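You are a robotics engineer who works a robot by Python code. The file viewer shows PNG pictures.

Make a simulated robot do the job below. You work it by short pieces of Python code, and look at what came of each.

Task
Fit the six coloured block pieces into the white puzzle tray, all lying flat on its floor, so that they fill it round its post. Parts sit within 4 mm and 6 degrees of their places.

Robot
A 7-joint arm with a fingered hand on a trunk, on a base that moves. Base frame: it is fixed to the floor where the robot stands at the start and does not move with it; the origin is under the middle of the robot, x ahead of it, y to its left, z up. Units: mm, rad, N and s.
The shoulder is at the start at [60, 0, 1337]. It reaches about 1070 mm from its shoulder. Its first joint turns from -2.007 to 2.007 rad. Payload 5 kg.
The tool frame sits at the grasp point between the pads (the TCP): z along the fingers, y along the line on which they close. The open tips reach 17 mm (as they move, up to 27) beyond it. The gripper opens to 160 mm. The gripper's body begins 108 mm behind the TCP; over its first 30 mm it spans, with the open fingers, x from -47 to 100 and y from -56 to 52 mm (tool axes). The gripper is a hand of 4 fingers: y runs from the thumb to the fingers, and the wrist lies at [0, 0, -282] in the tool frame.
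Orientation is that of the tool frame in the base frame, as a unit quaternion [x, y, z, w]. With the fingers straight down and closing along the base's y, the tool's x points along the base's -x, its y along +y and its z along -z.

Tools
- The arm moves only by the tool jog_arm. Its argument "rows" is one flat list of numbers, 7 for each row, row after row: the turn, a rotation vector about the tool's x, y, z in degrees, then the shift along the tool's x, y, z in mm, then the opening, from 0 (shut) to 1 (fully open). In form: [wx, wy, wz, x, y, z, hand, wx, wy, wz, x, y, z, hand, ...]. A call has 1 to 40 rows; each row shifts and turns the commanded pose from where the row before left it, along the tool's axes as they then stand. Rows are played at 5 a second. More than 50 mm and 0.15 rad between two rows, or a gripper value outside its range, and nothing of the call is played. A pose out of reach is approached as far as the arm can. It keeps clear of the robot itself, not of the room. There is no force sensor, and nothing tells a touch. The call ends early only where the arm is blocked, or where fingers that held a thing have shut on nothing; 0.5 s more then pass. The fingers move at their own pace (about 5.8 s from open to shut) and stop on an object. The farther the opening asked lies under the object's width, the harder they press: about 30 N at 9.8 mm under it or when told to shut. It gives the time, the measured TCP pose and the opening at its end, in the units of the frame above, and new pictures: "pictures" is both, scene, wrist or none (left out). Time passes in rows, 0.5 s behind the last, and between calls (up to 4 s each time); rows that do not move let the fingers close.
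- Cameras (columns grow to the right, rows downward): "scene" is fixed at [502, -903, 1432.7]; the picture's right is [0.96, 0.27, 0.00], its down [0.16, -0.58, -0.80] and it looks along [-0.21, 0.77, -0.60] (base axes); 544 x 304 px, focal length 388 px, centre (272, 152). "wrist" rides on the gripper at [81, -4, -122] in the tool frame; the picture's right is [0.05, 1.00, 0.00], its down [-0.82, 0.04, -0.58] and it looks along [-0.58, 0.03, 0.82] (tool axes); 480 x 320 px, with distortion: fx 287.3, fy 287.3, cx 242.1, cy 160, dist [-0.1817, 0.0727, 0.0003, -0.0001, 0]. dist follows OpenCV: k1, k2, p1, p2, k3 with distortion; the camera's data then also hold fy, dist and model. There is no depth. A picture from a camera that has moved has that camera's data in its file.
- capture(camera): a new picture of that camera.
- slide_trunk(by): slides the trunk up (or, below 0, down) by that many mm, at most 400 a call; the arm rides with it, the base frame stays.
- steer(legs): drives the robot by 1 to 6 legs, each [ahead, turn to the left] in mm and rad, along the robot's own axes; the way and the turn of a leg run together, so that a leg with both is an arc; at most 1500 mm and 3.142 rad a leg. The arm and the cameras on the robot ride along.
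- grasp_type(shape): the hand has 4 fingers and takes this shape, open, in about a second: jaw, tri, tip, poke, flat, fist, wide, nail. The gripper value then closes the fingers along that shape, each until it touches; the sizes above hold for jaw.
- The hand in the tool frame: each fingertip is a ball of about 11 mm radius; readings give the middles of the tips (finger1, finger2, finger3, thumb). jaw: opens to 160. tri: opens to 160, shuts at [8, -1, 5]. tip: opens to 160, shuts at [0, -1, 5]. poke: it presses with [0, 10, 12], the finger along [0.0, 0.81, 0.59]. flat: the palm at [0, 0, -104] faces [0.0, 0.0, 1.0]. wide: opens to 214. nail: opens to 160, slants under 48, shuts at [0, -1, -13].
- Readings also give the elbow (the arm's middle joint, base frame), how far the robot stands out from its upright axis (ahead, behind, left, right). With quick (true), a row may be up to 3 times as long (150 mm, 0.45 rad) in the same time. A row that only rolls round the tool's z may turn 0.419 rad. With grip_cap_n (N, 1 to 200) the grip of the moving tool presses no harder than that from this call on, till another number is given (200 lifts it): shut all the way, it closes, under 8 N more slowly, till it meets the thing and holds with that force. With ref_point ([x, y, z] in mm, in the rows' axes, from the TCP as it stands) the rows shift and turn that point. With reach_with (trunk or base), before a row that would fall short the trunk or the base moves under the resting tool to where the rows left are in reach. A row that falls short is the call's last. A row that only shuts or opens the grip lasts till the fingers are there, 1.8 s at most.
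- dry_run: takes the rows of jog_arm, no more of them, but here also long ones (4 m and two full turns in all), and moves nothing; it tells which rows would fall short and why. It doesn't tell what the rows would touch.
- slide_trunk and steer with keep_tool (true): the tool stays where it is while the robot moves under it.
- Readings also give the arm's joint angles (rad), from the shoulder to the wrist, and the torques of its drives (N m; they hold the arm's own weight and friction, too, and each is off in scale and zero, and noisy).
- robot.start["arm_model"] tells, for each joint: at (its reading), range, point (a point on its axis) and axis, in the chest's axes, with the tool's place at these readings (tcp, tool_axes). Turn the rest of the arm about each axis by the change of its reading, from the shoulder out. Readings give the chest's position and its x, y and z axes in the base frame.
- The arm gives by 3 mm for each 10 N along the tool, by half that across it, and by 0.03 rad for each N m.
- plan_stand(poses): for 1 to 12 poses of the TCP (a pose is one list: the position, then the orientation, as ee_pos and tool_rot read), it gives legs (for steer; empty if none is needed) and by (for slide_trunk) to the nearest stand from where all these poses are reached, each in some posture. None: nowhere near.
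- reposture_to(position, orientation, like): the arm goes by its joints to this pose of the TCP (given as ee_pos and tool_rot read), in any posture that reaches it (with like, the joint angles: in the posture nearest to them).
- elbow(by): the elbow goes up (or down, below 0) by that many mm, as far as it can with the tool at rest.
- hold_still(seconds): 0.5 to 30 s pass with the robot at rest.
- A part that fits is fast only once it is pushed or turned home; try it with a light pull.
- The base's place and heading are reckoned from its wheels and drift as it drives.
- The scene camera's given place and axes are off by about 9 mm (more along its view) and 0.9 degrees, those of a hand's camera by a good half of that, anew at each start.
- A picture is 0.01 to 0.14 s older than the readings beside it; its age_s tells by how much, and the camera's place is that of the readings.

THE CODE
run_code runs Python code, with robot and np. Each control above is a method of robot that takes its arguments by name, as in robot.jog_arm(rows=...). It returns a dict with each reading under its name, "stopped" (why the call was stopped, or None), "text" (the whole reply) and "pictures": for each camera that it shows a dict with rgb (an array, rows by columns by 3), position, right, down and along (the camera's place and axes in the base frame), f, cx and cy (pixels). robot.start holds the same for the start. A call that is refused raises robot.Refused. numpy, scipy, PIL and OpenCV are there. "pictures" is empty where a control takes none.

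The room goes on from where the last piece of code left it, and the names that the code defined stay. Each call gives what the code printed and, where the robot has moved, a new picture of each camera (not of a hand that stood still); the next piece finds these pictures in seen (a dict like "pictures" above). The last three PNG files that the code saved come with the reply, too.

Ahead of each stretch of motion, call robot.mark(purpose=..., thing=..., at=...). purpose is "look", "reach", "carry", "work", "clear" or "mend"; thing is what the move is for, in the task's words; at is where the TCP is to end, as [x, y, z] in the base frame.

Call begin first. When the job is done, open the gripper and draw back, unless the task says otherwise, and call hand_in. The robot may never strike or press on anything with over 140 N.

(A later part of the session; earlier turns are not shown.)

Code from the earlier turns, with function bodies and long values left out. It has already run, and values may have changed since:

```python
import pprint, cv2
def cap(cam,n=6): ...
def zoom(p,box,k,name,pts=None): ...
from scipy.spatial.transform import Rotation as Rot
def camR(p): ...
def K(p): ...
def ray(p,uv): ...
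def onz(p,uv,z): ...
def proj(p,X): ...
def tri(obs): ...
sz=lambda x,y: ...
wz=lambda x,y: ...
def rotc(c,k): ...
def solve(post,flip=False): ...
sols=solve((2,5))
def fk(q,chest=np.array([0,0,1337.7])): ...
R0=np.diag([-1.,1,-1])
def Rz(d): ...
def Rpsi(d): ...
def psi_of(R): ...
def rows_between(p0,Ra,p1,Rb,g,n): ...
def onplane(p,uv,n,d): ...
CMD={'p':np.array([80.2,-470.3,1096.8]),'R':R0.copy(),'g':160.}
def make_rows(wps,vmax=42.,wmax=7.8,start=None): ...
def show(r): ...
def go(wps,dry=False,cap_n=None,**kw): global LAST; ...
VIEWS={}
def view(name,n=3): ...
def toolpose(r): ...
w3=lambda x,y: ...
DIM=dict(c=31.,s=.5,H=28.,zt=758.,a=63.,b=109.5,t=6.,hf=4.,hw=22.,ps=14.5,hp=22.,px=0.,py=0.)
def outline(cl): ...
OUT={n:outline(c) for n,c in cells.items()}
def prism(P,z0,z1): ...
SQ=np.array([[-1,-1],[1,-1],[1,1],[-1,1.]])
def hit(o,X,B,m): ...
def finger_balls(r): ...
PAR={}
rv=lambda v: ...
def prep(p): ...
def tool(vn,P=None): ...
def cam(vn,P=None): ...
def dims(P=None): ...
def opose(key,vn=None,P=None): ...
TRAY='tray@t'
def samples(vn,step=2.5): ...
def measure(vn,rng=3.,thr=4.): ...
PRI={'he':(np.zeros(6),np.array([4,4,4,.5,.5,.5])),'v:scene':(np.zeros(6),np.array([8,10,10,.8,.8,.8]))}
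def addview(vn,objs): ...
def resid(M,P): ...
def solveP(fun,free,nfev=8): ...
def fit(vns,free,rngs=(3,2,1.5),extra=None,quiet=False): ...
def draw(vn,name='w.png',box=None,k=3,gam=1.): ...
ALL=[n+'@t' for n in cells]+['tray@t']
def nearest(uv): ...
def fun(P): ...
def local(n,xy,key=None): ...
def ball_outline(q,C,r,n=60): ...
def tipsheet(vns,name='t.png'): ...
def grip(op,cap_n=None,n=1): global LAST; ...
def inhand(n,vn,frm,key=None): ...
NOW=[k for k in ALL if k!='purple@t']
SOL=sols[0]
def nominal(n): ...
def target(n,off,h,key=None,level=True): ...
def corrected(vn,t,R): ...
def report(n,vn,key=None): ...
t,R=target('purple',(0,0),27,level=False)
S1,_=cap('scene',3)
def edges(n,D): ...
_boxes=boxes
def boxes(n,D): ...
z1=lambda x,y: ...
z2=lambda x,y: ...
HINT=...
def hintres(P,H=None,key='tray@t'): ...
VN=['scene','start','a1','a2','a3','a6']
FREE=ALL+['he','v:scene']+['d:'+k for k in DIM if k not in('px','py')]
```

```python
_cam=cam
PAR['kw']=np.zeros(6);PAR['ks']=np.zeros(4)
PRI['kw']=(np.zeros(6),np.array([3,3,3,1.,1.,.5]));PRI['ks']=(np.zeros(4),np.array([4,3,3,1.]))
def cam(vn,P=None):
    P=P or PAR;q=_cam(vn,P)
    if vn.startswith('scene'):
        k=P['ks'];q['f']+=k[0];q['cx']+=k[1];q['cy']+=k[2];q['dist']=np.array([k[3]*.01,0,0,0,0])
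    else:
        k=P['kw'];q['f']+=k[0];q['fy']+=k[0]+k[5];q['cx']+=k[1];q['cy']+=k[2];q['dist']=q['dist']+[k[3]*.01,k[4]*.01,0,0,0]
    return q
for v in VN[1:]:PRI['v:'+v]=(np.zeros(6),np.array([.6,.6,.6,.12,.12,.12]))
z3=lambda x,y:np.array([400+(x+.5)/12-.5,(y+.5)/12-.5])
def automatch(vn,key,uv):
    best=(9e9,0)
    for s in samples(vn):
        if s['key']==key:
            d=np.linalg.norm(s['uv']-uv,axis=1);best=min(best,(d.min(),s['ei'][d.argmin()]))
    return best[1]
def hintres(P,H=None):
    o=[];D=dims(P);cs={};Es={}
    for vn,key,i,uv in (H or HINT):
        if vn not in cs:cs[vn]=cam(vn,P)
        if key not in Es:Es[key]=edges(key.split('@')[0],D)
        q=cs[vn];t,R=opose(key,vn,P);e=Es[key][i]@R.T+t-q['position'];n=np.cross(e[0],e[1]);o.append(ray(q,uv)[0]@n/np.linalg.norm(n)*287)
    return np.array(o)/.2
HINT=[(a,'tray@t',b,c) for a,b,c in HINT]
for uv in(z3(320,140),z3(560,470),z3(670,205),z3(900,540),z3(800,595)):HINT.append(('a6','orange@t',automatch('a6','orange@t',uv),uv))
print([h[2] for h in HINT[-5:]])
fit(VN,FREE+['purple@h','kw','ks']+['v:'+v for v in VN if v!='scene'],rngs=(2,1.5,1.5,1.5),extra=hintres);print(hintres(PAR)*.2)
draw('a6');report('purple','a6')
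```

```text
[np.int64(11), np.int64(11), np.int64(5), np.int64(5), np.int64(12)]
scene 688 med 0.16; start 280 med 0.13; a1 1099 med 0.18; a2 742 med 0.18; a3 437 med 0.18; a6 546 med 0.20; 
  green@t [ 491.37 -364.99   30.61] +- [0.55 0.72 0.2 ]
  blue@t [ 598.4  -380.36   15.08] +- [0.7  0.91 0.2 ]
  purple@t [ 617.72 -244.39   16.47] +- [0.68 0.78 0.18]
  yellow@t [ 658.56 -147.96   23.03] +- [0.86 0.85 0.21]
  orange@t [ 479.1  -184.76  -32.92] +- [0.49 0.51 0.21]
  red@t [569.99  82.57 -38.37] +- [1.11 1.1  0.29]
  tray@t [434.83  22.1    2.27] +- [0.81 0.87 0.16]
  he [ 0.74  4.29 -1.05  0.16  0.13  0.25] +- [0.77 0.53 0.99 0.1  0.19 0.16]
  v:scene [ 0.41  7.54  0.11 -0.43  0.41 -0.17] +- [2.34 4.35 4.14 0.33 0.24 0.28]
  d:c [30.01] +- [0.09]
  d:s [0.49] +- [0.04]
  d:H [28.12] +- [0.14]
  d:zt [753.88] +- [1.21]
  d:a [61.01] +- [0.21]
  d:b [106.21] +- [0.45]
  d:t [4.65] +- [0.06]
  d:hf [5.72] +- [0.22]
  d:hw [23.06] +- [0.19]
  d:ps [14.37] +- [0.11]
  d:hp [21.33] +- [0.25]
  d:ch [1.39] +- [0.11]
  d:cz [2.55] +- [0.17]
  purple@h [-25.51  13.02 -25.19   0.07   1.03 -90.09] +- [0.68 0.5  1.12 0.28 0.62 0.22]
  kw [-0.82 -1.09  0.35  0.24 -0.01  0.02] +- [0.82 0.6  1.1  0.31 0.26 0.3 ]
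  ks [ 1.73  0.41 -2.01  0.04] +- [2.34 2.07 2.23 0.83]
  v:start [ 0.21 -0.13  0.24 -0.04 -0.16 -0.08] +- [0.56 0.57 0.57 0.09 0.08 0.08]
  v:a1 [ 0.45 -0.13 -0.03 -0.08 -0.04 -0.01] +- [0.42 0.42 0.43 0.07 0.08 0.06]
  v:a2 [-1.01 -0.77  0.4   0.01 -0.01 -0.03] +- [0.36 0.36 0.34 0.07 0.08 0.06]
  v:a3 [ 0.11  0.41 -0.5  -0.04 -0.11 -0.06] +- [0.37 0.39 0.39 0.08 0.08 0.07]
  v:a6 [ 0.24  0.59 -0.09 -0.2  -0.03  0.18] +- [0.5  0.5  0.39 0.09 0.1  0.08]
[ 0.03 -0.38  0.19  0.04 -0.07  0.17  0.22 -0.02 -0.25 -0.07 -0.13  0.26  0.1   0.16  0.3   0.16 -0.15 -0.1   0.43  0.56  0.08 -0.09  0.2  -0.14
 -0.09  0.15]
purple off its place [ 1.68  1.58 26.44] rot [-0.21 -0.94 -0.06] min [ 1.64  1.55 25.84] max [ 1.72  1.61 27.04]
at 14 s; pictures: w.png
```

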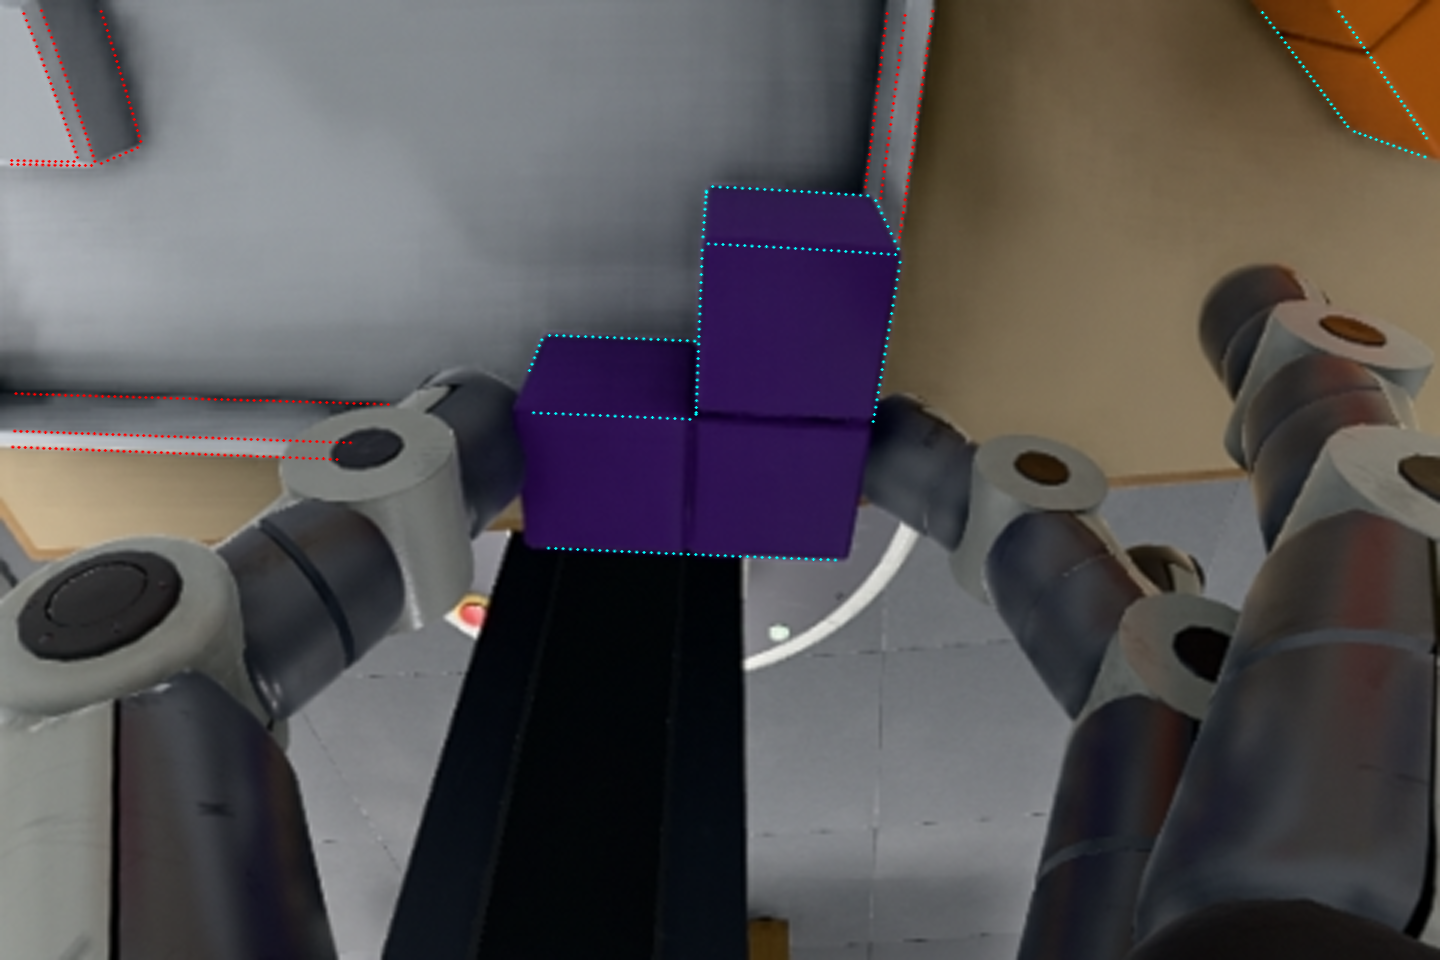

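```python
t1,R1=corrected('a6',*target('purple',(0.3,0.3),16,level=False));t2,R2=corrected('a6',*target('purple',(-.9,-.9),10.3,level=False))
go([(t1,R1,48,5),(t2,R2,48,3)])
def look(vn,objs,free,rngs=(2.5,1.5,1.5)):
    view(vn);addview(vn,objs);PRI['v:'+vn]=(np.zeros(6),np.array([.8,.8,.6,.12,.12,.15]))
    return fit([vn],list(free)+['v:'+vn],rngs=rngs)
look('a7',NOW+['purple@h'],['purple@h']);report('purple','a7');draw('a7')
```

```text
t 15.8 stopped None ee [396.8, -56.9, 794.4] psi -177.36 d [ 1.09 -0.32 -0.3 ] drot [-0.03  0.2   0.23]
 open 53.6 tips [[29.9, 93.8, 3.9], [0.4, 36.0, 6.4], [-30.2, 94.0, 3.9], [0.1, -40.3, 4.2]]
 q [0.414, 1.14, 0.215, 2.185, 0.927, -0.298, 0.443] elbow [399.9, -140.1, 1461.7] chest [-0.0, -0.0, 1337.3]
 tau [1.48, -32.42, 2.53, 1.3, -0.05, -0.28, 0.08]
a7 439 med 0.19; 
  purple@h [-26.23  13.05 -24.26   0.65   2.53 -89.84] +- [0.18 0.13 0.36 0.29 0.74 0.21]
  v:a7 [ 0.06 -0.44  0.1  -0.19 -0.1   0.15] +- [0.15 0.1  0.21 0.09 0.11 0.05]
purple off its place [-0.29 -1.2  10.18] rot [-0.65 -2.52  0.58] min [-0.59 -1.51  8.51] max [ 0.03 -0.88 11.85]
at 16 s; pictures: scene, wrist, w.png
```

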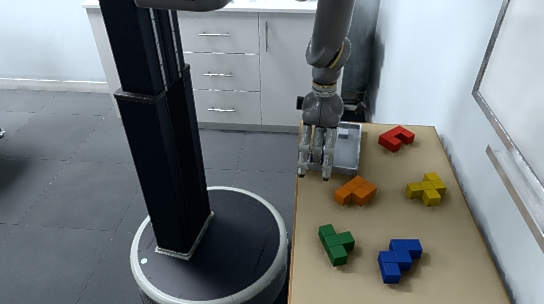

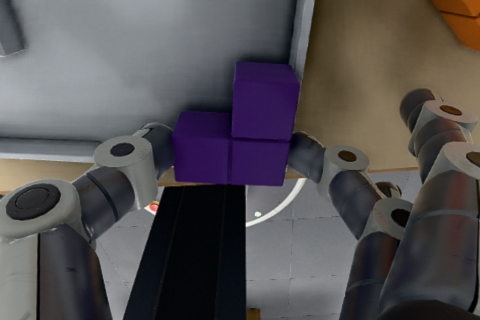

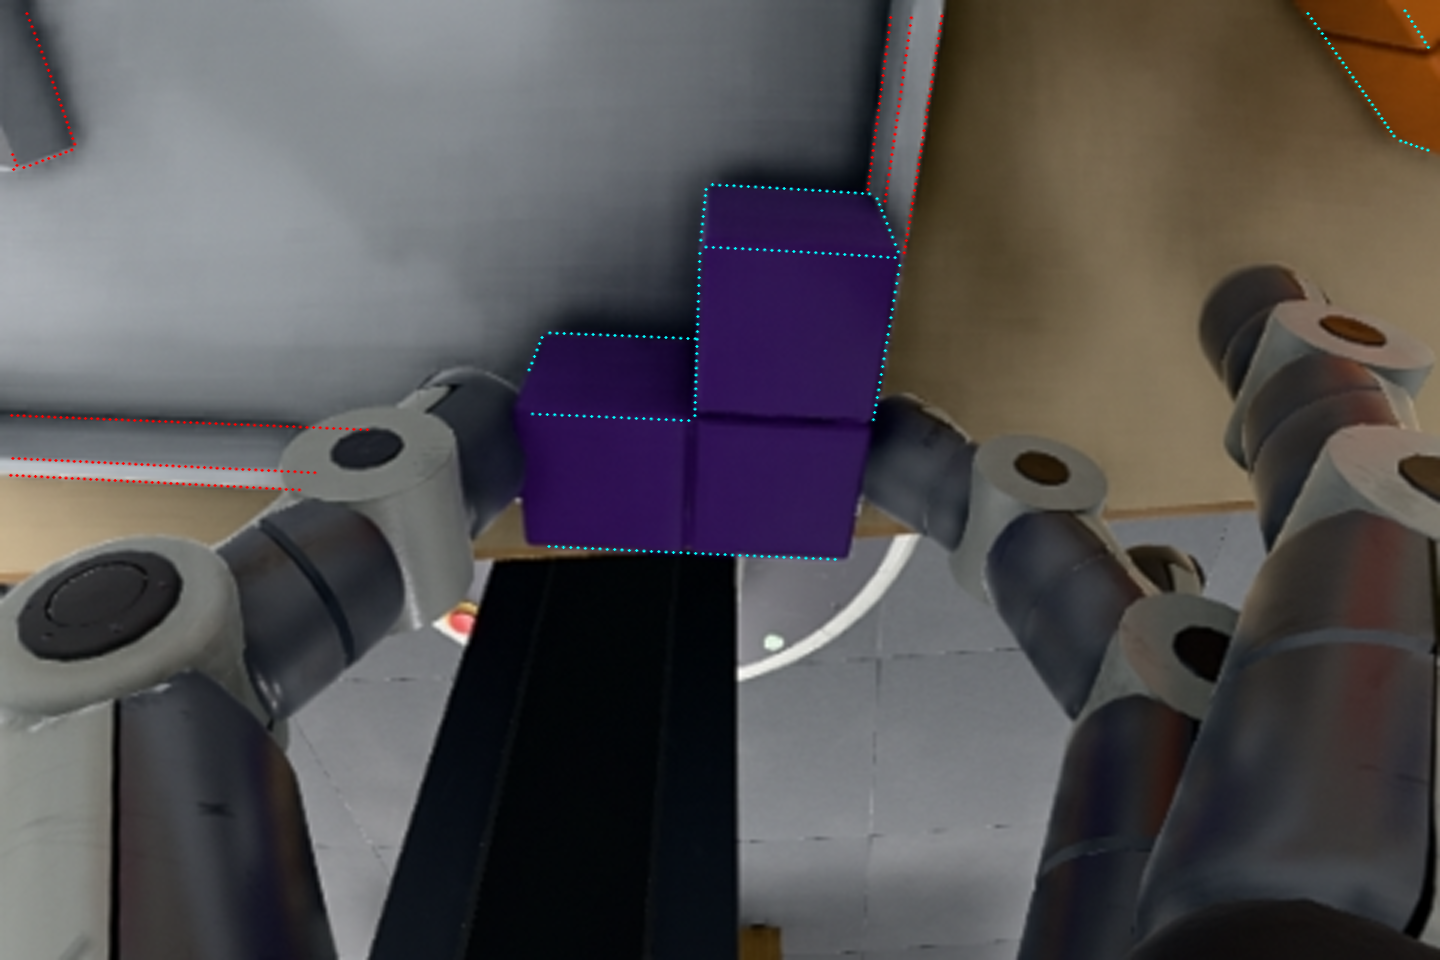

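```python
robot.mark(purpose='clear',thing='purple block piece',at=[float(x) for x in CMD['p']+[0,0,40]])
grip(72)
PAR['purple@i']=nominal('purple')+[-.8,-1,0];NOW.append('purple@i')
look('a8',NOW,['purple@i'],rngs=(3,2,1.5));print(PAR['purple@i']-nominal('purple'));draw('a8')
```

```text
t 17.3 stopped None ee [395.8, -58.3, 795.0] psi -177.48 d [ 0.09 -1.72  0.3 ] drot [-0.14  0.2   0.12]
 open 71.4 tips [[30.1, 120.3, -10.1], [0.4, 45.8, 5.4], [-30.0, 120.0, -10.4], [0.2, -48.0, 4.1]]
 q [0.414, 1.14, 0.215, 2.185, 0.927, -0.298, 0.445] elbow [399.9, -140.1, 1461.7] chest [-0.2, -0.0, 1337.3]
 tau [0.75, -32.92, 2.52, 0.6, -0.04, -0.11, 0.0]
a8 456 med 0.25; 
  purple@i [-16.19 -91.09  90.36] +- [0.15 0.09 0.15]
  v:a8 [ 0.03 -0.2  -1.49  0.   -0.02  0.24] +- [0.11 0.08 0.15 0.08 0.11 0.04]
[-1.18 -1.05  0.36]
at 17 s; pictures: scene, wrist, w.png
```

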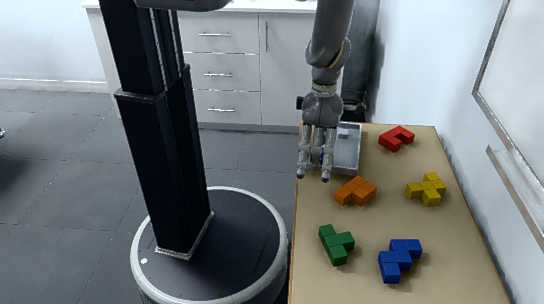

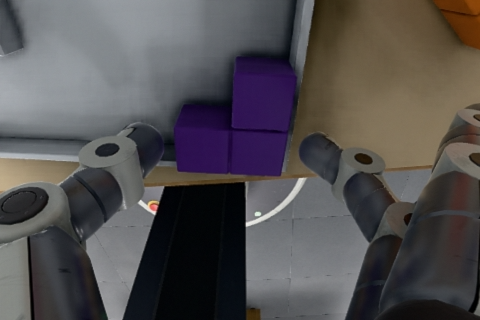

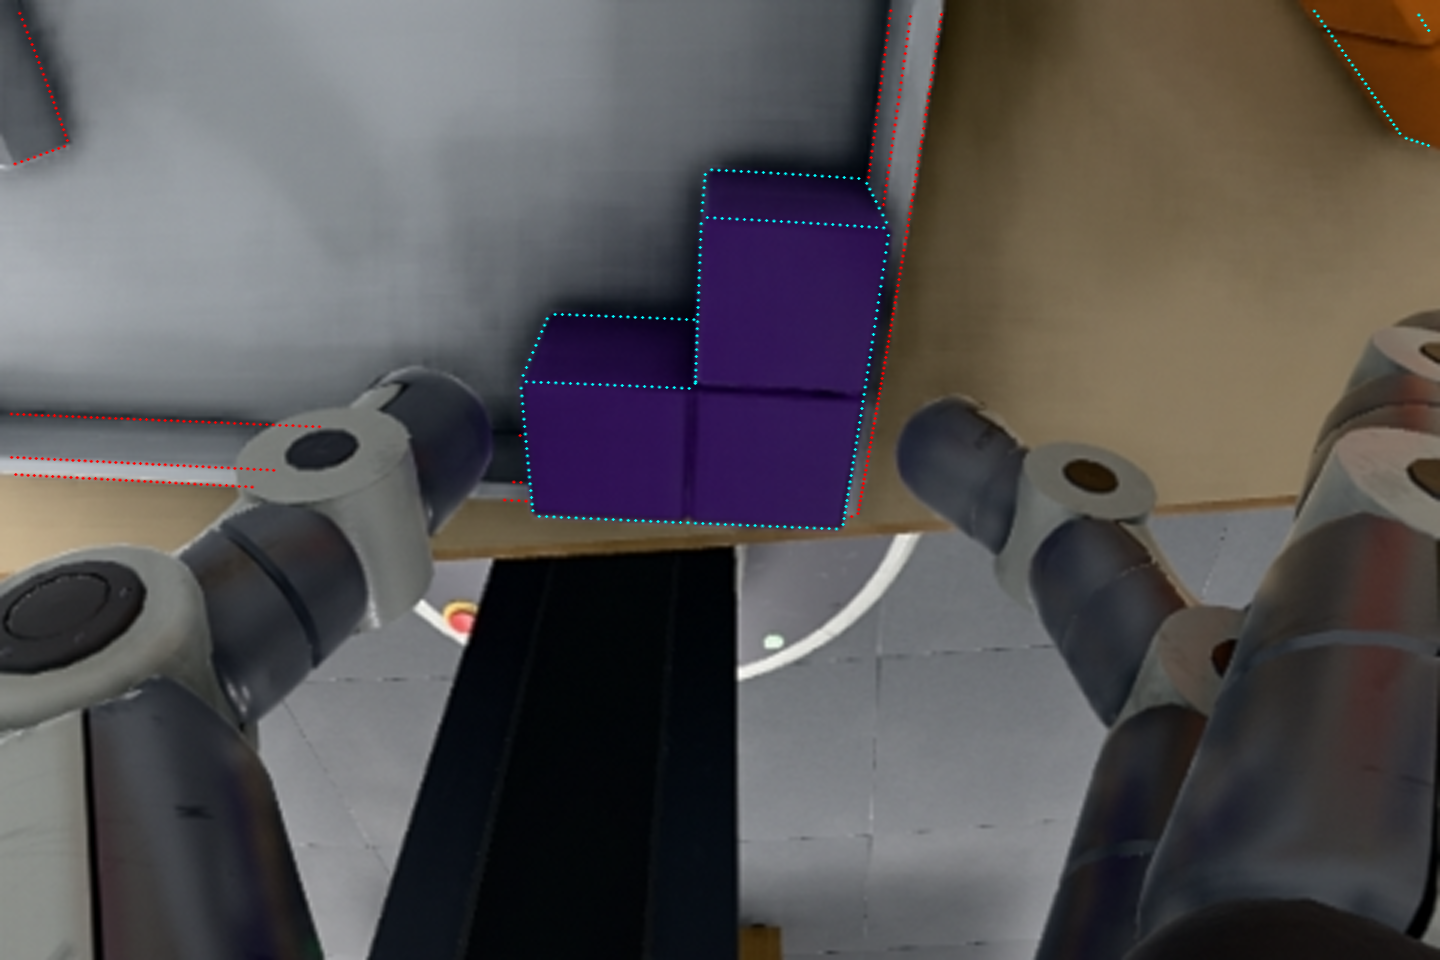

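```python
PAR['tray@t1']=PAR['tray@t'].copy()
PRI['kw']=(np.array([0,-.5,-.5,0,0,0]),np.array([.5,.5,.5,.1,.1,.1]))
VN=['scene','start','a1','a2','a3','a5','a6','a8']
VIEWS['a8']['objs']=[k if k!='tray@t' else 'tray@t1' for k in NOW];VIEWS['a8']['tray']='tray@t1'
PAR['purple@h']=np.array([-25.51,13.02,-25.19,0.07,1.03,-90.09]);PRI['v:a5']=PRI['v:a6']
fit(['a5'],['v:a5'],quiet=True)
fit(VN,FREE+['purple@h','purple@i','tray@t1','kw','ks']+['v:'+v for v in VN if v!='scene'],rngs=(1.5,1.5),extra=hintres)
for vn in VN[1:]+['a7']:print(vn,tool(vn)[0]-VIEWS[vn]['cmd']['p'],np.degrees(Rot.from_matrix(tool(vn)[1]@VIEWS[vn]['cmd']['R'].T).as_rotvec()))
a=VIEWS['a7']['rgb'].mean(2);b=VIEWS['a8']['rgb'].mean(2)
for nm,(x0,y0,x1,y1) in dict(post=(0,0,50,70),wall=(0,120,70,175),base=(250,195,330,260),orange=(420,0,480,60),end=(285,0,330,50)).items():
    print(nm,cv2.findTransformECC(a[y0:y1,x0:x1].astype('f4'),b[y0:y1,x0:x1].astype('f4'),np.eye(2,3,dtype='f4'),cv2.MOTION_TRANSLATION)[1][:,2])
p=dict(VIEWS['a8']);p['rgb']=255*(p['rgb']/255)**.55;zoom(p,(160,40,320,190),7,'z1.png')
```

```text
scene 689 med 0.16; start 280 med 0.13; a1 1097 med 0.18; a2 744 med 0.17; a3 437 med 0.19; a5 429 med 0.13; a6 546 med 0.22; a8 477 med 0.22; 
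  green@t [ 491.19 -364.73   30.57] +- [0.5  0.59 0.19]
  blue@t [ 598.27 -380.01   15.1 ] +- [0.63 0.79 0.2 ]
  purple@t [ 617.52 -244.12   16.46] +- [0.59 0.7  0.17]
  yellow@t [ 658.3  -147.84   23.04] +- [0.75 0.79 0.2 ]
  orange@t [ 479.11 -184.53  -32.93] +- [0.44 0.46 0.2 ]
  red@t [569.85  82.29 -38.35] +- [1.02 0.99 0.26]
  tray@t [434.76  21.94   2.28] +- [0.77 0.75 0.15]
  he [ 0.69  4.5  -1.04  0.1   0.22  0.2 ] +- [0.71 0.51 0.99 0.07 0.09 0.15]
  v:scene [ 0.38  7.8   1.23 -0.48  0.43 -0.14] +- [2.29 4.28 4.07 0.33 0.24 0.27]
  d:c [29.94] +- [0.08]
  d:s [0.46] +- [0.04]
  d:H [28.18] +- [0.12]
  d:zt [754.3] +- [1.13]
  d:a [60.96] +- [0.18]
  d:b [105.94] +- [0.36]
  d:t [4.61] +- [0.04]
  d:hf [5.96] +- [0.17]
  d:hw [23.09] +- [0.15]
  d:ps [14.33] +- [0.1]
  d:hp [21.49] +- [0.22]
  d:ch [1.38] +- [0.11]
  d:cz [2.55] +- [0.17]
  purple@h [-25.26  13.23 -25.43   0.01   0.83 -90.1 ] +- [0.62 0.46 1.08 0.19 0.42 0.18]
  purple@i [-15.94 -90.81  90.41] +- [0.25 0.34 0.17]
  tray@t1 [435.48  20.94   1.96] +- [0.93 0.82 0.22]
  kw [-0.53 -0.76 -0.21  0.03  0.06  0.01] +- [0.37 0.36 0.43 0.09 0.08 0.09]
  ks [ 1.98  0.11 -1.91  0.13] +- [2.28 2.05 2.22 0.83]
  v:start [ 0.21 -0.15  0.27 -0.05 -0.16 -0.08] +- [0.55 0.56 0.56 0.09 0.08 0.08]
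  v:a1 [ 0.61 -0.14  0.26 -0.09 -0.04 -0.02] +- [0.39 0.38 0.39 0.07 0.07 0.06]
  v:a2 [-0.93 -0.55  0.58  0.03  0.01 -0.04] +- [0.31 0.31 0.28 0.06 0.07 0.05]
  v:a3 [ 0.17  0.64 -0.14 -0.05 -0.12 -0.06] +- [0.31 0.32 0.3  0.08 0.07 0.07]
  v:a5 [-0.5  -0.36  0.11  0.03 -0.08  0.03] +- [0.33 0.32 0.3  0.07 0.09 0.06]
  v:a6 [ 0.19  0.89 -0.   -0.18 -0.01  0.17] +- [0.43 0.45 0.32 0.09 0.1  0.07]
  v:a8 [ 0.42 -0.64 -1.08 -0.09 -0.04 -0.  ] +- [0.5  0.57 0.31 0.09 0.11 0.14]
start [ 0.37 -0.46  0.31] [-0.04 -0.07 -0.11]
a1 [ 0.06 -0.66  1.06] [ 0.12 -0.14 -0.13]
a2 [ 0.4  -0.08  0.17] [ 0.08 -0.04  0.15]
a3 [ 0.74 -0.3   0.64] [-0.06 -0.22 -0.18]
a5 [0.4  0.21 0.05] [ 0.03 -0.15 -0.12]
a6 [ 0.75 -0.57  0.47] [-0.12  0.11 -0.05]
a8 [ 0.37 -2.1  -0.65] [-0.12  0.17  0.07]
a7 [ 0.76 -1.12  0.16] [-0.16  0.09  0.29]
post [-1.58 -1.52]
wall [ 0.4  -0.28]
base [-0.03 -0.19]
orange [4.57 1.11]
end [-0.16 -0.34]
at 17 s; pictures: z1.png
```

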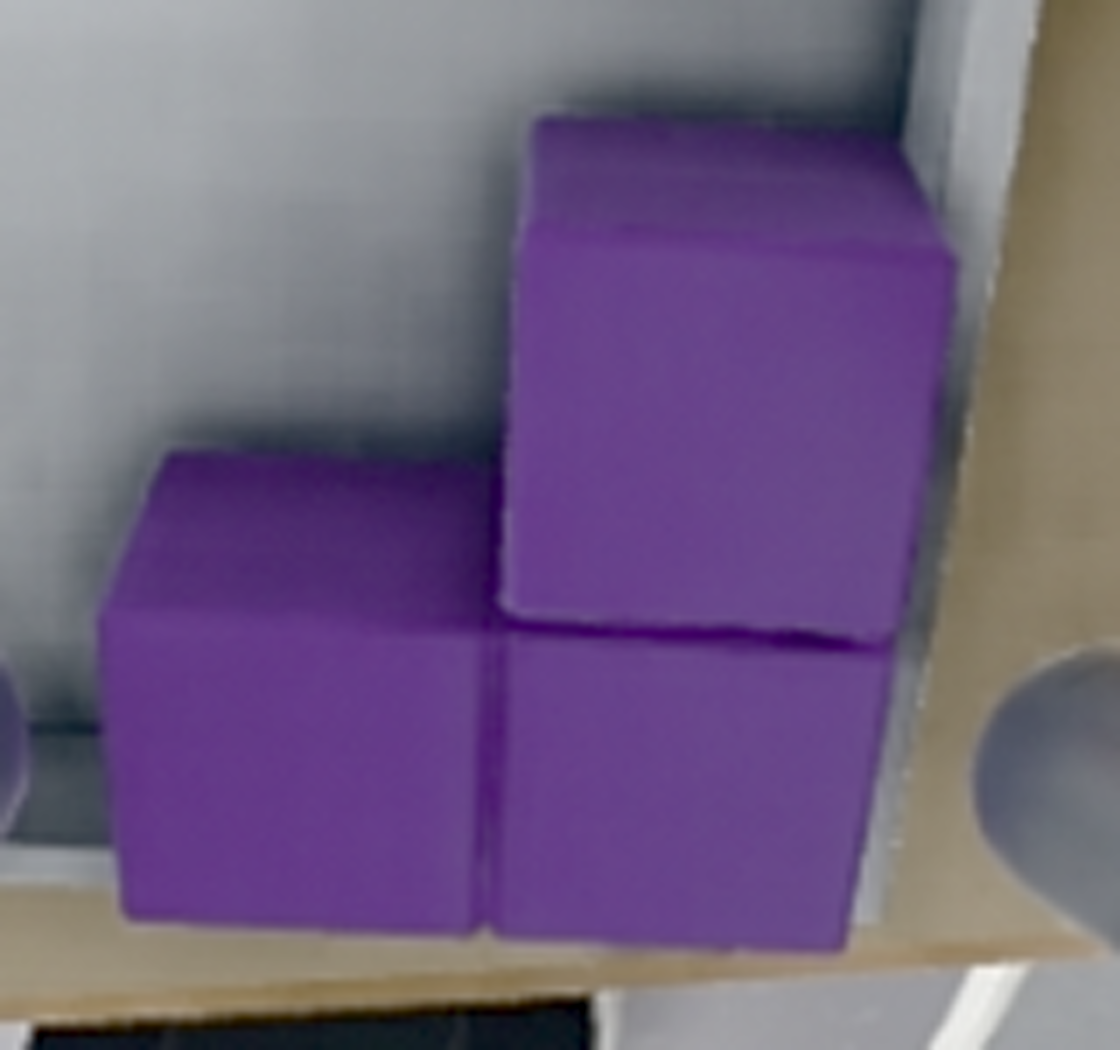

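```python
VIEWS['a8']['objs']=list(NOW);VIEWS['a8'].pop('tray')
def grasp_pose(n,xy,dpsi,dz=0.):
    Rg=Rpsi(PAR[n+'@t'][2]+dpsi);return local(n,xy)+Rg[:,1]*1.7+[-.4,.3,dz-.3],Rg
def check_grasp(n,xy,vn):
    t,R=tool(vn);print('grasp point in tool',R.T@(local(n,xy)-t),'yaw',psi_of(R)-PAR[n+'@t'][2])
g,Rg=grasp_pose('orange',(0.5,1.15),270)
robot.mark(purpose='reach',thing='orange block piece',at=[float(x) for x in g])
go([(CMD['p']+[0,0,30],CMD['R'],74,16),(g+[0,0,44],Rg,76,30),(g,Rg,76,14)])
look('b1',NOW,[]);check_grasp('orange',(0.5,1.15),'b1');draw('b1')
```

```text
t 20.7 stopped None ee [512.8, -166.7, 781.2] psi -122.61 d [ 1.37 -2.31 -0.99] drot [ 0.16 -0.05  0.32]
 open 74.9 tips [[29.5, 124.8, -15.0], [-0.1, 48.5, 5.9], [-29.3, 124.8, -14.8], [0.0, -50.3, 3.9]]
 q [0.279, 1.192, -0.082, 1.777, 0.382, 0.218, -0.223] elbow [415.5, -104.6, 1441.7] chest [-0.1, -0.4, 1337.3]
 tau [0.65, -41.23, 0.39, -2.04, 0.0, -0.24, -0.02]
b1 635 med 0.34; 
  v:b1 [ 1.06  0.37  1.82  0.06 -0.02 -0.15] +- [0.05 0.04 0.09 0.04 0.07 0.03]
grasp point in tool [-0.6  -3.8   0.45] yaw -89.9201171583399
at 21 s; pictures: scene, wrist, w.png
```

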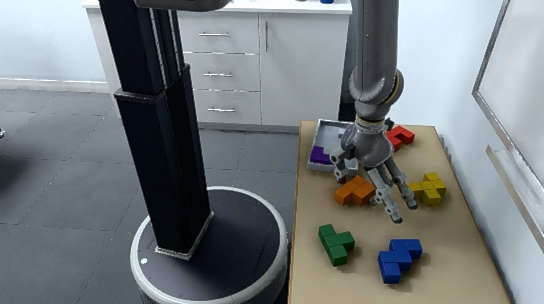

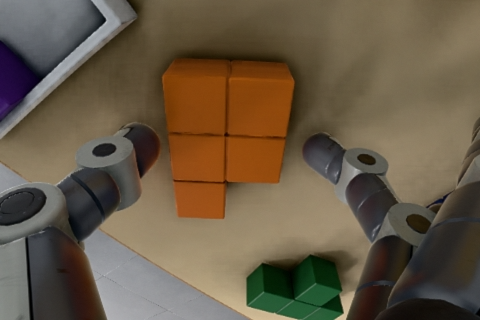

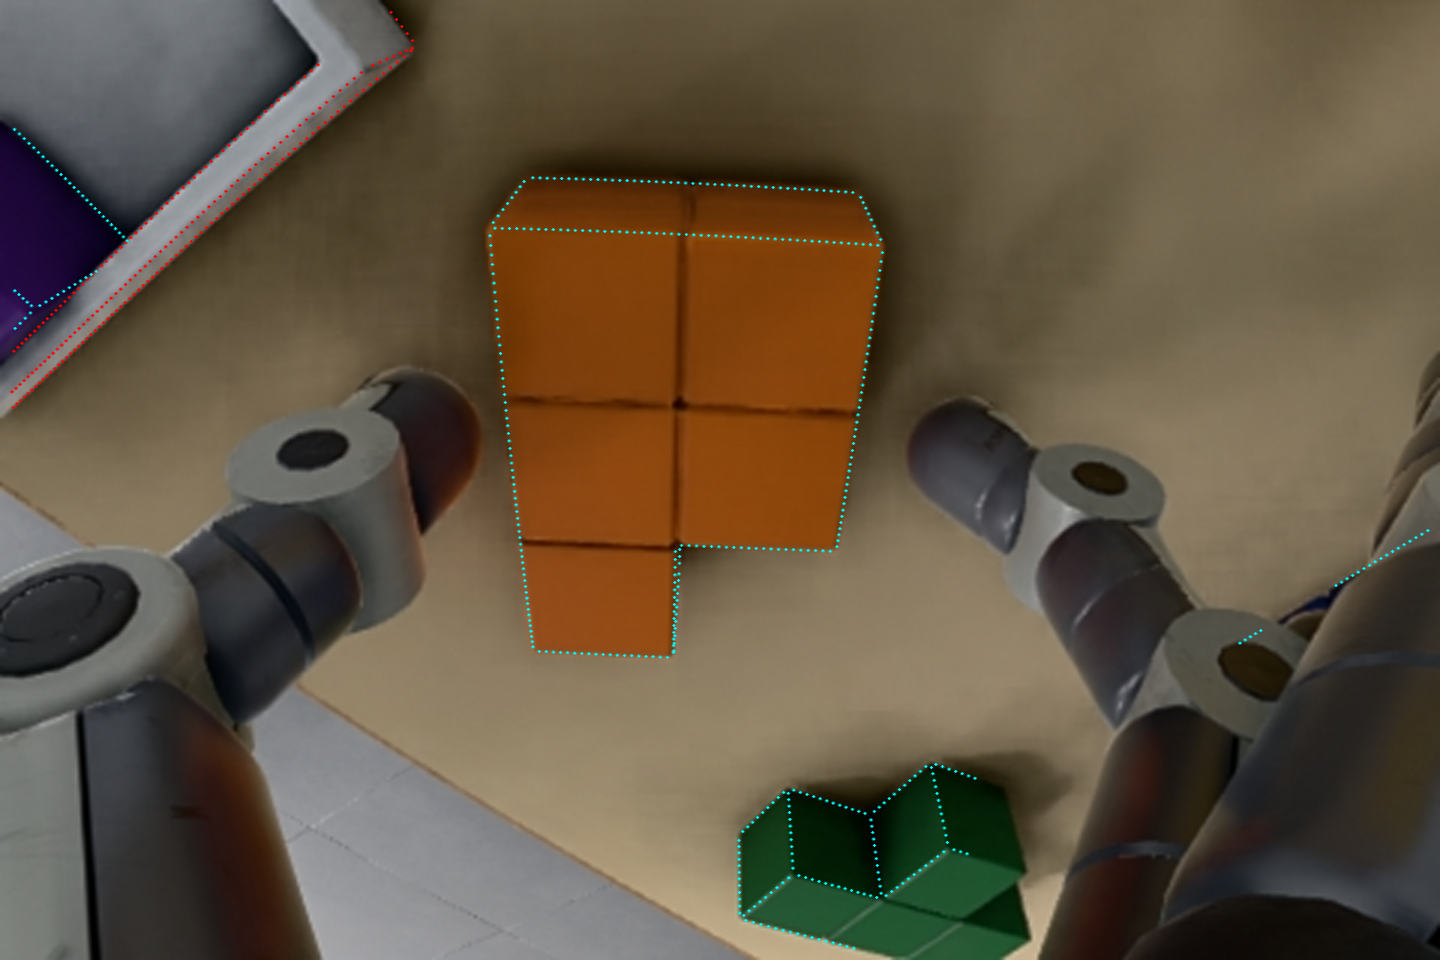

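```python
TRAY='tray@t1';NOW=[k if k!='tray@t' else TRAY for k in NOW];PAR[TRAY]=PAR['tray@t'].copy()
for vn in('a8','b1'):VIEWS[vn]['objs']=list(NOW)
VN.append('b1');EXTRA=['purple@h','purple@i','tray@t1','kw','ks']
def ba(rngs=(2,1.5),verbose=False):
    M=fit(VN,FREE+EXTRA+['v:'+v for v in VN if not v.startswith('scene')],rngs=rngs,extra=hintres,quiet=not verbose)
    if not verbose:
        R=resid(M,PAR);print({vn:round(float(np.median(np.abs(np.concatenate([a for a,m in zip(R,M) if m['vn']==vn])))),2) for vn in VN})
        print({k:round(float(v),2) for k,v in dims().items()});print('he',PAR['he'],'kw',PAR['kw'],'tray',PAR['tray@t'],PAR[TRAY])
        for k in EXTRA:
            if '@i' in k:print(k,PAR[k]-nominal(k.split('@')[0]))
ba((2,1.5,1.5),True);check_grasp('orange',(0.5,1.15),'b1');draw('b1','w.png',(0,0,320,230),4)
```

```text
scene 688 med 0.16; start 281 med 0.12; a1 1100 med 0.18; a2 748 med 0.18; a3 446 med 0.20; a5 436 med 0.14; a6 544 med 0.20; a8 474 med 0.25; b1 652 med 0.22; 
  green@t [ 491.05 -364.93   30.65] +- [0.43 0.44 0.16]
  blue@t [ 598.23 -380.23   15.08] +- [0.52 0.57 0.18]
  purple@t [ 617.51 -244.16   16.49] +- [0.45 0.49 0.15]
  yellow@t [ 658.36 -147.79   23.03] +- [0.56 0.57 0.18]
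  orange@t [ 479.02 -184.75  -32.74] +- [0.33 0.33 0.14]
  red@t [569.83  82.76 -38.38] +- [0.78 0.82 0.24]
  tray@t [434.54  22.04   2.3 ] +- [0.61 0.65 0.13]
  he [ 0.39  4.65 -1.03  0.12  0.23  0.18] +- [0.51 0.41 0.99 0.07 0.09 0.12]
  v:scene [-0.02  7.48  1.28 -0.47  0.41 -0.14] +- [2.11 4.24 4.07 0.33 0.24 0.26]
  d:c [30.] +- [0.07]
  d:s [0.49] +- [0.03]
  d:H [28.29] +- [0.1]
  d:zt [754.01] +- [1.09]
  d:a [60.98] +- [0.15]
  d:b [106.04] +- [0.32]
  d:t [4.66] +- [0.04]
  d:hf [6.15] +- [0.16]
  d:hw [23.29] +- [0.15]
  d:ps [14.28] +- [0.09]
  d:hp [21.66] +- [0.21]
  d:ch [1.32] +- [0.11]
  d:cz [2.62] +- [0.17]
  purple@h [-25.2   13.31 -25.47  -0.01   0.93 -90.1 ] +- [0.43 0.36 1.06 0.18 0.4  0.16]
  purple@i [-15.68 -90.96  90.46] +- [0.17 0.31 0.15]
  tray@t1 [434.36  21.42   2.13] +- [0.64 0.63 0.14]
  kw [-1.07 -0.67 -0.01  0.03  0.06 -0.01] +- [0.33 0.34 0.42 0.08 0.08 0.09]
  ks [ 1.66  0.18 -1.95  0.12] +- [2.26 2.04 2.21 0.83]
  v:start [ 0.22 -0.2   0.2  -0.06 -0.15 -0.1 ] +- [0.55 0.56 0.56 0.09 0.07 0.08]
  v:a1 [ 0.46 -0.09  0.02 -0.08 -0.03 -0.03] +- [0.38 0.37 0.38 0.06 0.07 0.05]
  v:a2 [-0.87 -0.54  0.4   0.02  0.04 -0.05] +- [0.3  0.3  0.26 0.06 0.07 0.05]
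  v:a3 [ 0.26  0.55 -0.35 -0.07 -0.11 -0.06] +- [0.3  0.31 0.27 0.08 0.07 0.06]
  v:a5 [-0.5  -0.41 -0.08  0.02 -0.07  0.01] +- [0.32 0.31 0.28 0.07 0.08 0.06]
  v:a6 [ 0.1   0.94 -0.06 -0.16 -0.    0.17] +- [0.39 0.41 0.3  0.09 0.1  0.07]
  v:a8 [-0.11 -0.34 -1.03 -0.09 -0.05  0.22] +- [0.4  0.41 0.28 0.09 0.11 0.08]
  v:b1 [ 0.69 -0.15  0.92  0.01  0.05 -0.14] +- [0.54 0.61 0.27 0.06 0.08 0.06]
grasp point in tool [-0.07 -3.82 -0.25] yaw -90.11549597680887
at 21 s; pictures: w.png
```

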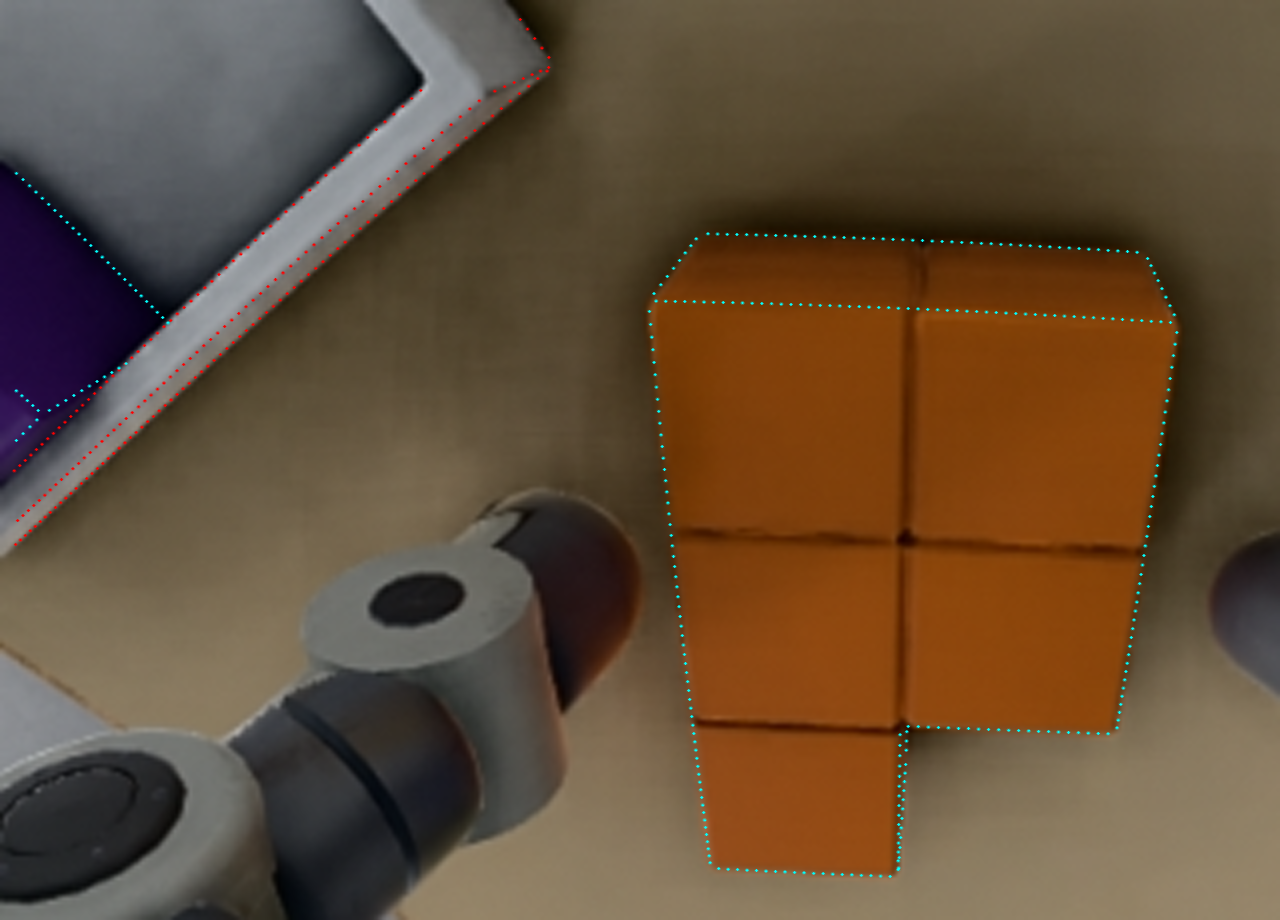

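```python
grip(49,cap_n=18)
NOW.remove('orange@t');inhand('orange','b1','orange@t');PAR['orange@h'][1]+=2
look('b2',NOW+['orange@h'],['orange@h'],rngs=(3,2,1.5))
assert LAST['opening']>51
t,R=corrected('b2',*target('orange',(0,-1),25,level=False))
robot.mark(purpose='carry',thing='orange block piece',at=[float(x) for x in t-[0,0,17]])
go([(CMD['p']+[0,0,46],CMD['R'],49,15),(t+[0,0,16],R,49,30),(t,R,49,10)])
look('b3',NOW+['orange@h'],['orange@h'],rngs=(3,2,1.5));report('orange','b3');draw('b3')
```

```text
t 21.8 stopped None ee [512.9, -166.4, 781.4] psi -122.61 d [ 1.47 -2.01 -0.79] drot [ 0.11 -0.2   0.32]
 open 54.4 tips [[29.6, 112.7, -5.1], [0.5, 37.1, 5.8], [-30.1, 112.5, -4.8], [-0.5, -38.2, 4.7]]
 q [0.279, 1.192, -0.082, 1.778, 0.382, 0.218, -0.223] elbow [415.5, -104.6, 1441.7] chest [-0.1, -0.0, 1337.3]
 tau [0.45, -40.5, -0.26, -2.68, -0.05, -0.22, 0.02]
b2 572 med 0.18; 
  orange@h [ 35.06 -15.77 -27.4    0.23  -0.6   90.66] +- [0.1  0.14 0.14 0.29 0.16 0.08]
  v:b2 [ 0.95 -0.28  0.83  0.07  0.09 -0.17] +- [0.12 0.06 0.2  0.06 0.11 0.03]
t 25.4 stopped None ee [401.5, 85.6, 813.0] psi -88.38 d [0.86 0.16 0.39] drot [0.3  0.12 0.21]
 open 53.4 tips [[29.2, 94.8, 4.6], [0.5, 37.1, 5.8], [-29.9, 94.5, 4.0], [-0.5, -38.2, 4.7]]
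 q [-0.185, 1.066, 0.054, 2.194, 0.412, -0.147, -0.152] elbow [411.1, 72.5, 1490.1] chest [-0.0, 0.2, 1337.3]
 tau [1.16, -34.41, 1.47, 0.6, -0.22, -0.24, 0.01]
b3 901 med 0.19; 
  orange@h [ 35.06 -15.67 -27.39   0.25  -1.06  90.6 ] +- [0.09 0.12 0.16 0.27 0.24 0.07]
  v:b3 [ 0.01  1.31 -0.78  0.11 -0.02 -0.02] +- [0.13 0.04 0.13 0.04 0.09 0.04]
orange off its place [-1.6   1.39 24.74] rot [-0.93 -0.18 -0.05] min [-1.63  1.36 23.83] max [-1.56  1.42 25.38]
at 25 s; pictures: scene, wrist, w.png
```

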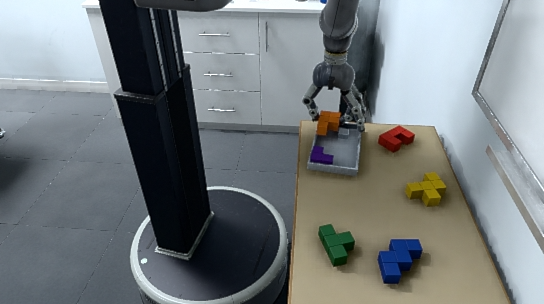

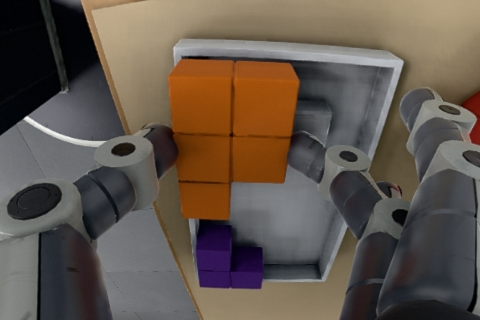

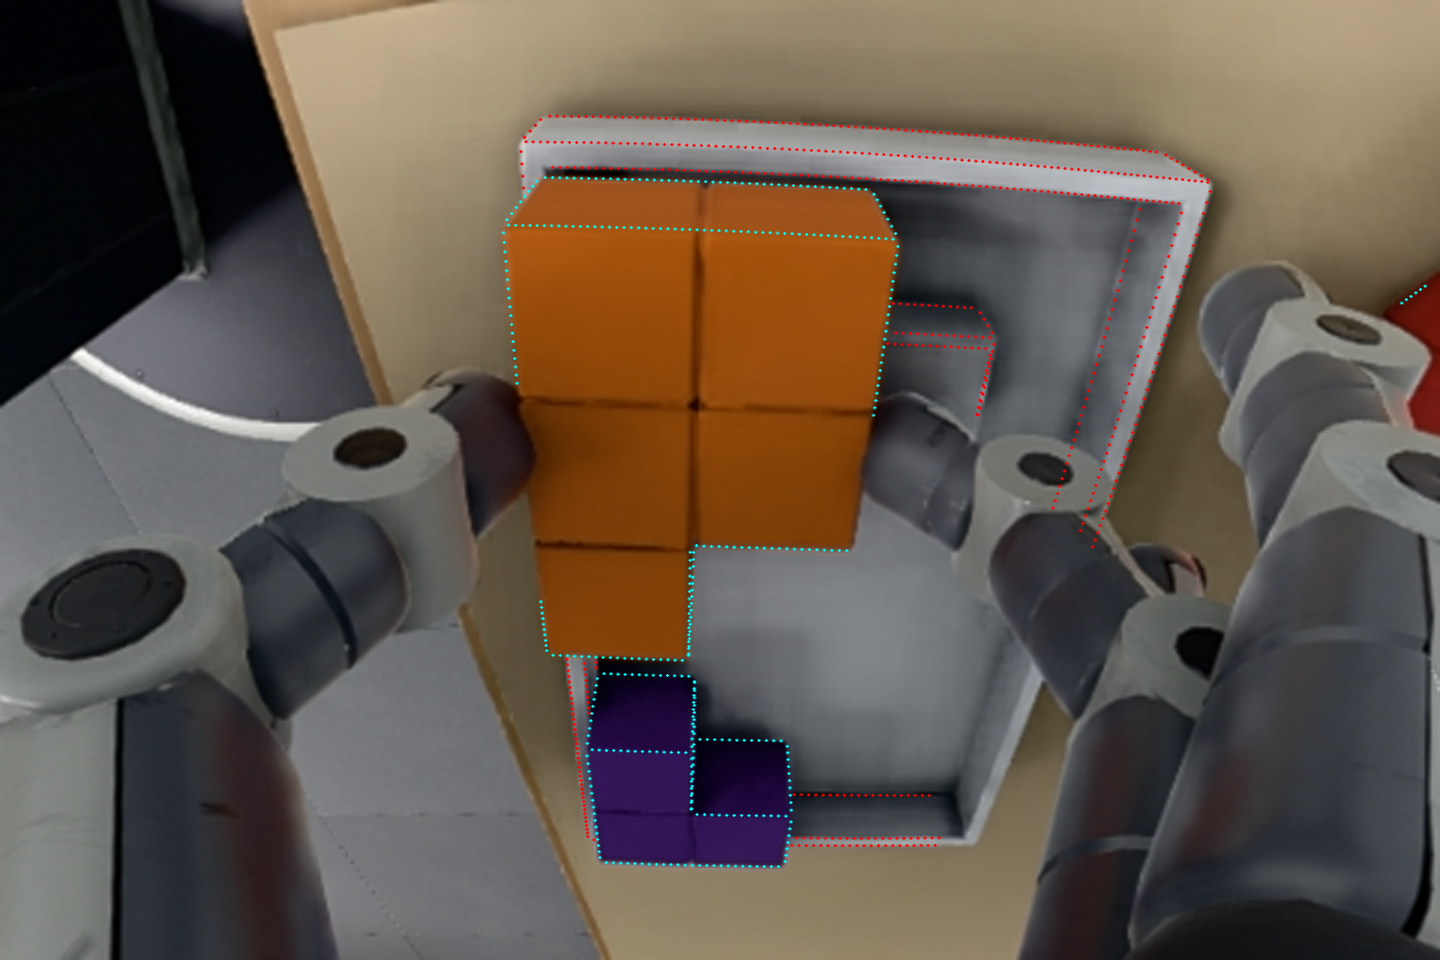

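```python
VN.append('b3');EXTRA.append('orange@h');FREE+=['d:px','d:py']
for k in('px','py'):PRI['d:'+k][1][:]=.1
ba();report('orange','b3')
t,R=corrected('b3',*target('orange',(0.1,-.7),20.5,level=False))
go([(t,R,49,2.5)])
look('b4',NOW+['orange@h'],['orange@h']);report('orange','b4')
```

```text
{'scene': 0.16, 'start': 0.13, 'a1': 0.19, 'a2': 0.18, 'a3': 0.21, 'a5': 0.14, 'a6': 0.21, 'a8': 0.24, 'b1': 0.23, 'b3': 0.17}
{'c': 30.0, 's': 0.5, 'H': 28.28, 'zt': 754.28, 'a': 60.92, 'b': 105.66, 't': 4.64, 'hf': 6.2, 'hw': 23.31, 'ps': 14.33, 'hp': 21.86, 'px': 0.19, 'py': 0.1, 'ch': 1.24, 'cz': 2.73}
he [ 0.33  4.77 -1.03  0.13  0.27  0.21] kw [-1.04 -0.88 -0.21 -0.    0.02 -0.04] tray [434.52  21.37   2.33] [434.58  20.86   2.09]
purple@i [-0.81 -0.75  0.14]
orange off its place [-1.56  1.01 24.49] rot [-0.87 -0.27 -0.05] min [-1.6   0.98 23.59] max [-1.52  1.04 25.1 ]
t 26.3 stopped None ee [402.7, 83.4, 809.2] psi -88.54 d [ 0.36 -0.47  0.99] drot [-0.09 -0.26 -0.  ]
 open 53.4 tips [[29.2, 94.8, 4.6], [0.5, 37.1, 5.8], [-29.9, 94.5, 4.0], [-0.5, -38.2, 4.7]]
 q [-0.194, 1.077, 0.045, 2.183, 0.415, -0.148, -0.148] elbow [412.8, 71.7, 1483.4] chest [-0.0, -0.2, 1337.3]
 tau [0.79, -34.14, 1.08, 0.16, -0.15, -0.25, -0.05]
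b4 896 med 0.15; 
  orange@h [ 35.02 -15.49 -27.39   0.2   -0.88  90.62] +- [0.08 0.12 0.15 0.26 0.23 0.07]
  v:b4 [ 0.94  0.89 -0.71  0.23 -0.02  0.01] +- [0.1  0.03 0.12 0.04 0.08 0.03]
orange off its place [ 0.34 -0.93 20.48] rot [-1.14 -0.43 -0.01] min [ 0.33 -0.95 19.26] max [ 0.36 -0.92 21.27]
at 26 s; pictures: scene, wrist
```

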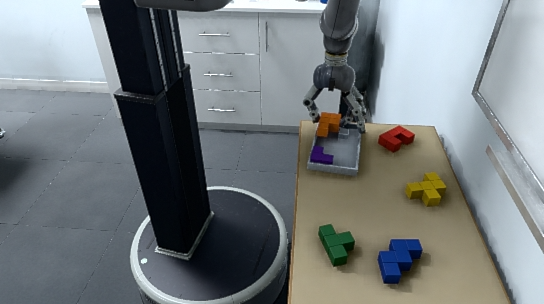

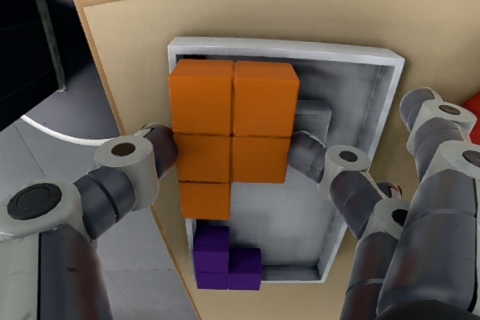

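```python
t1,R1=corrected('b4',*target('orange',(0,-.7),14,level=False));t2,R2=corrected('b4',*target('orange',(-.7,.6),9,level=False))
go([(t1,R1,49,4),(t2,R2,49,3)])
look('b5',NOW+['orange@h'],['orange@h']);report('orange','b5');draw('b5')
```

```text
t 27.9 stopped None ee [401.7, 85.6, 797.0] psi -88.38 d [0.34 0.36 0.56] drot [0.14 0.31 0.14]
 open 53.4 tips [[29.2, 94.8, 4.6], [0.5, 37.1, 5.8], [-29.9, 94.5, 4.0], [-0.5, -38.2, 4.7]]
 q [-0.185, 1.11, 0.052, 2.157, 0.408, -0.145, -0.152] elbow [419.4, 71.5, 1474.5] chest [-0.2, 0.1, 1337.3]
 tau [0.57, -33.99, 1.37, -0.14, 0.01, -0.21, 0.04]
b5 911 med 0.21; 
  orange@h [ 35.34 -15.47 -27.73   0.02  -0.87  90.55] +- [0.13 0.12 0.15 0.27 0.18 0.07]
  v:b5 [ 1.44 -0.16  0.61  0.23 -0.04 -0.09] +- [0.1  0.04 0.12 0.04 0.08 0.04]
orange off its place [-0.79  0.18  8.29] rot [-0.71  0.45 -0.04] min [-0.81  0.16  7.43] max [-0.76  0.21  9.02]
at 28 s; pictures: scene, wrist, w.png
```

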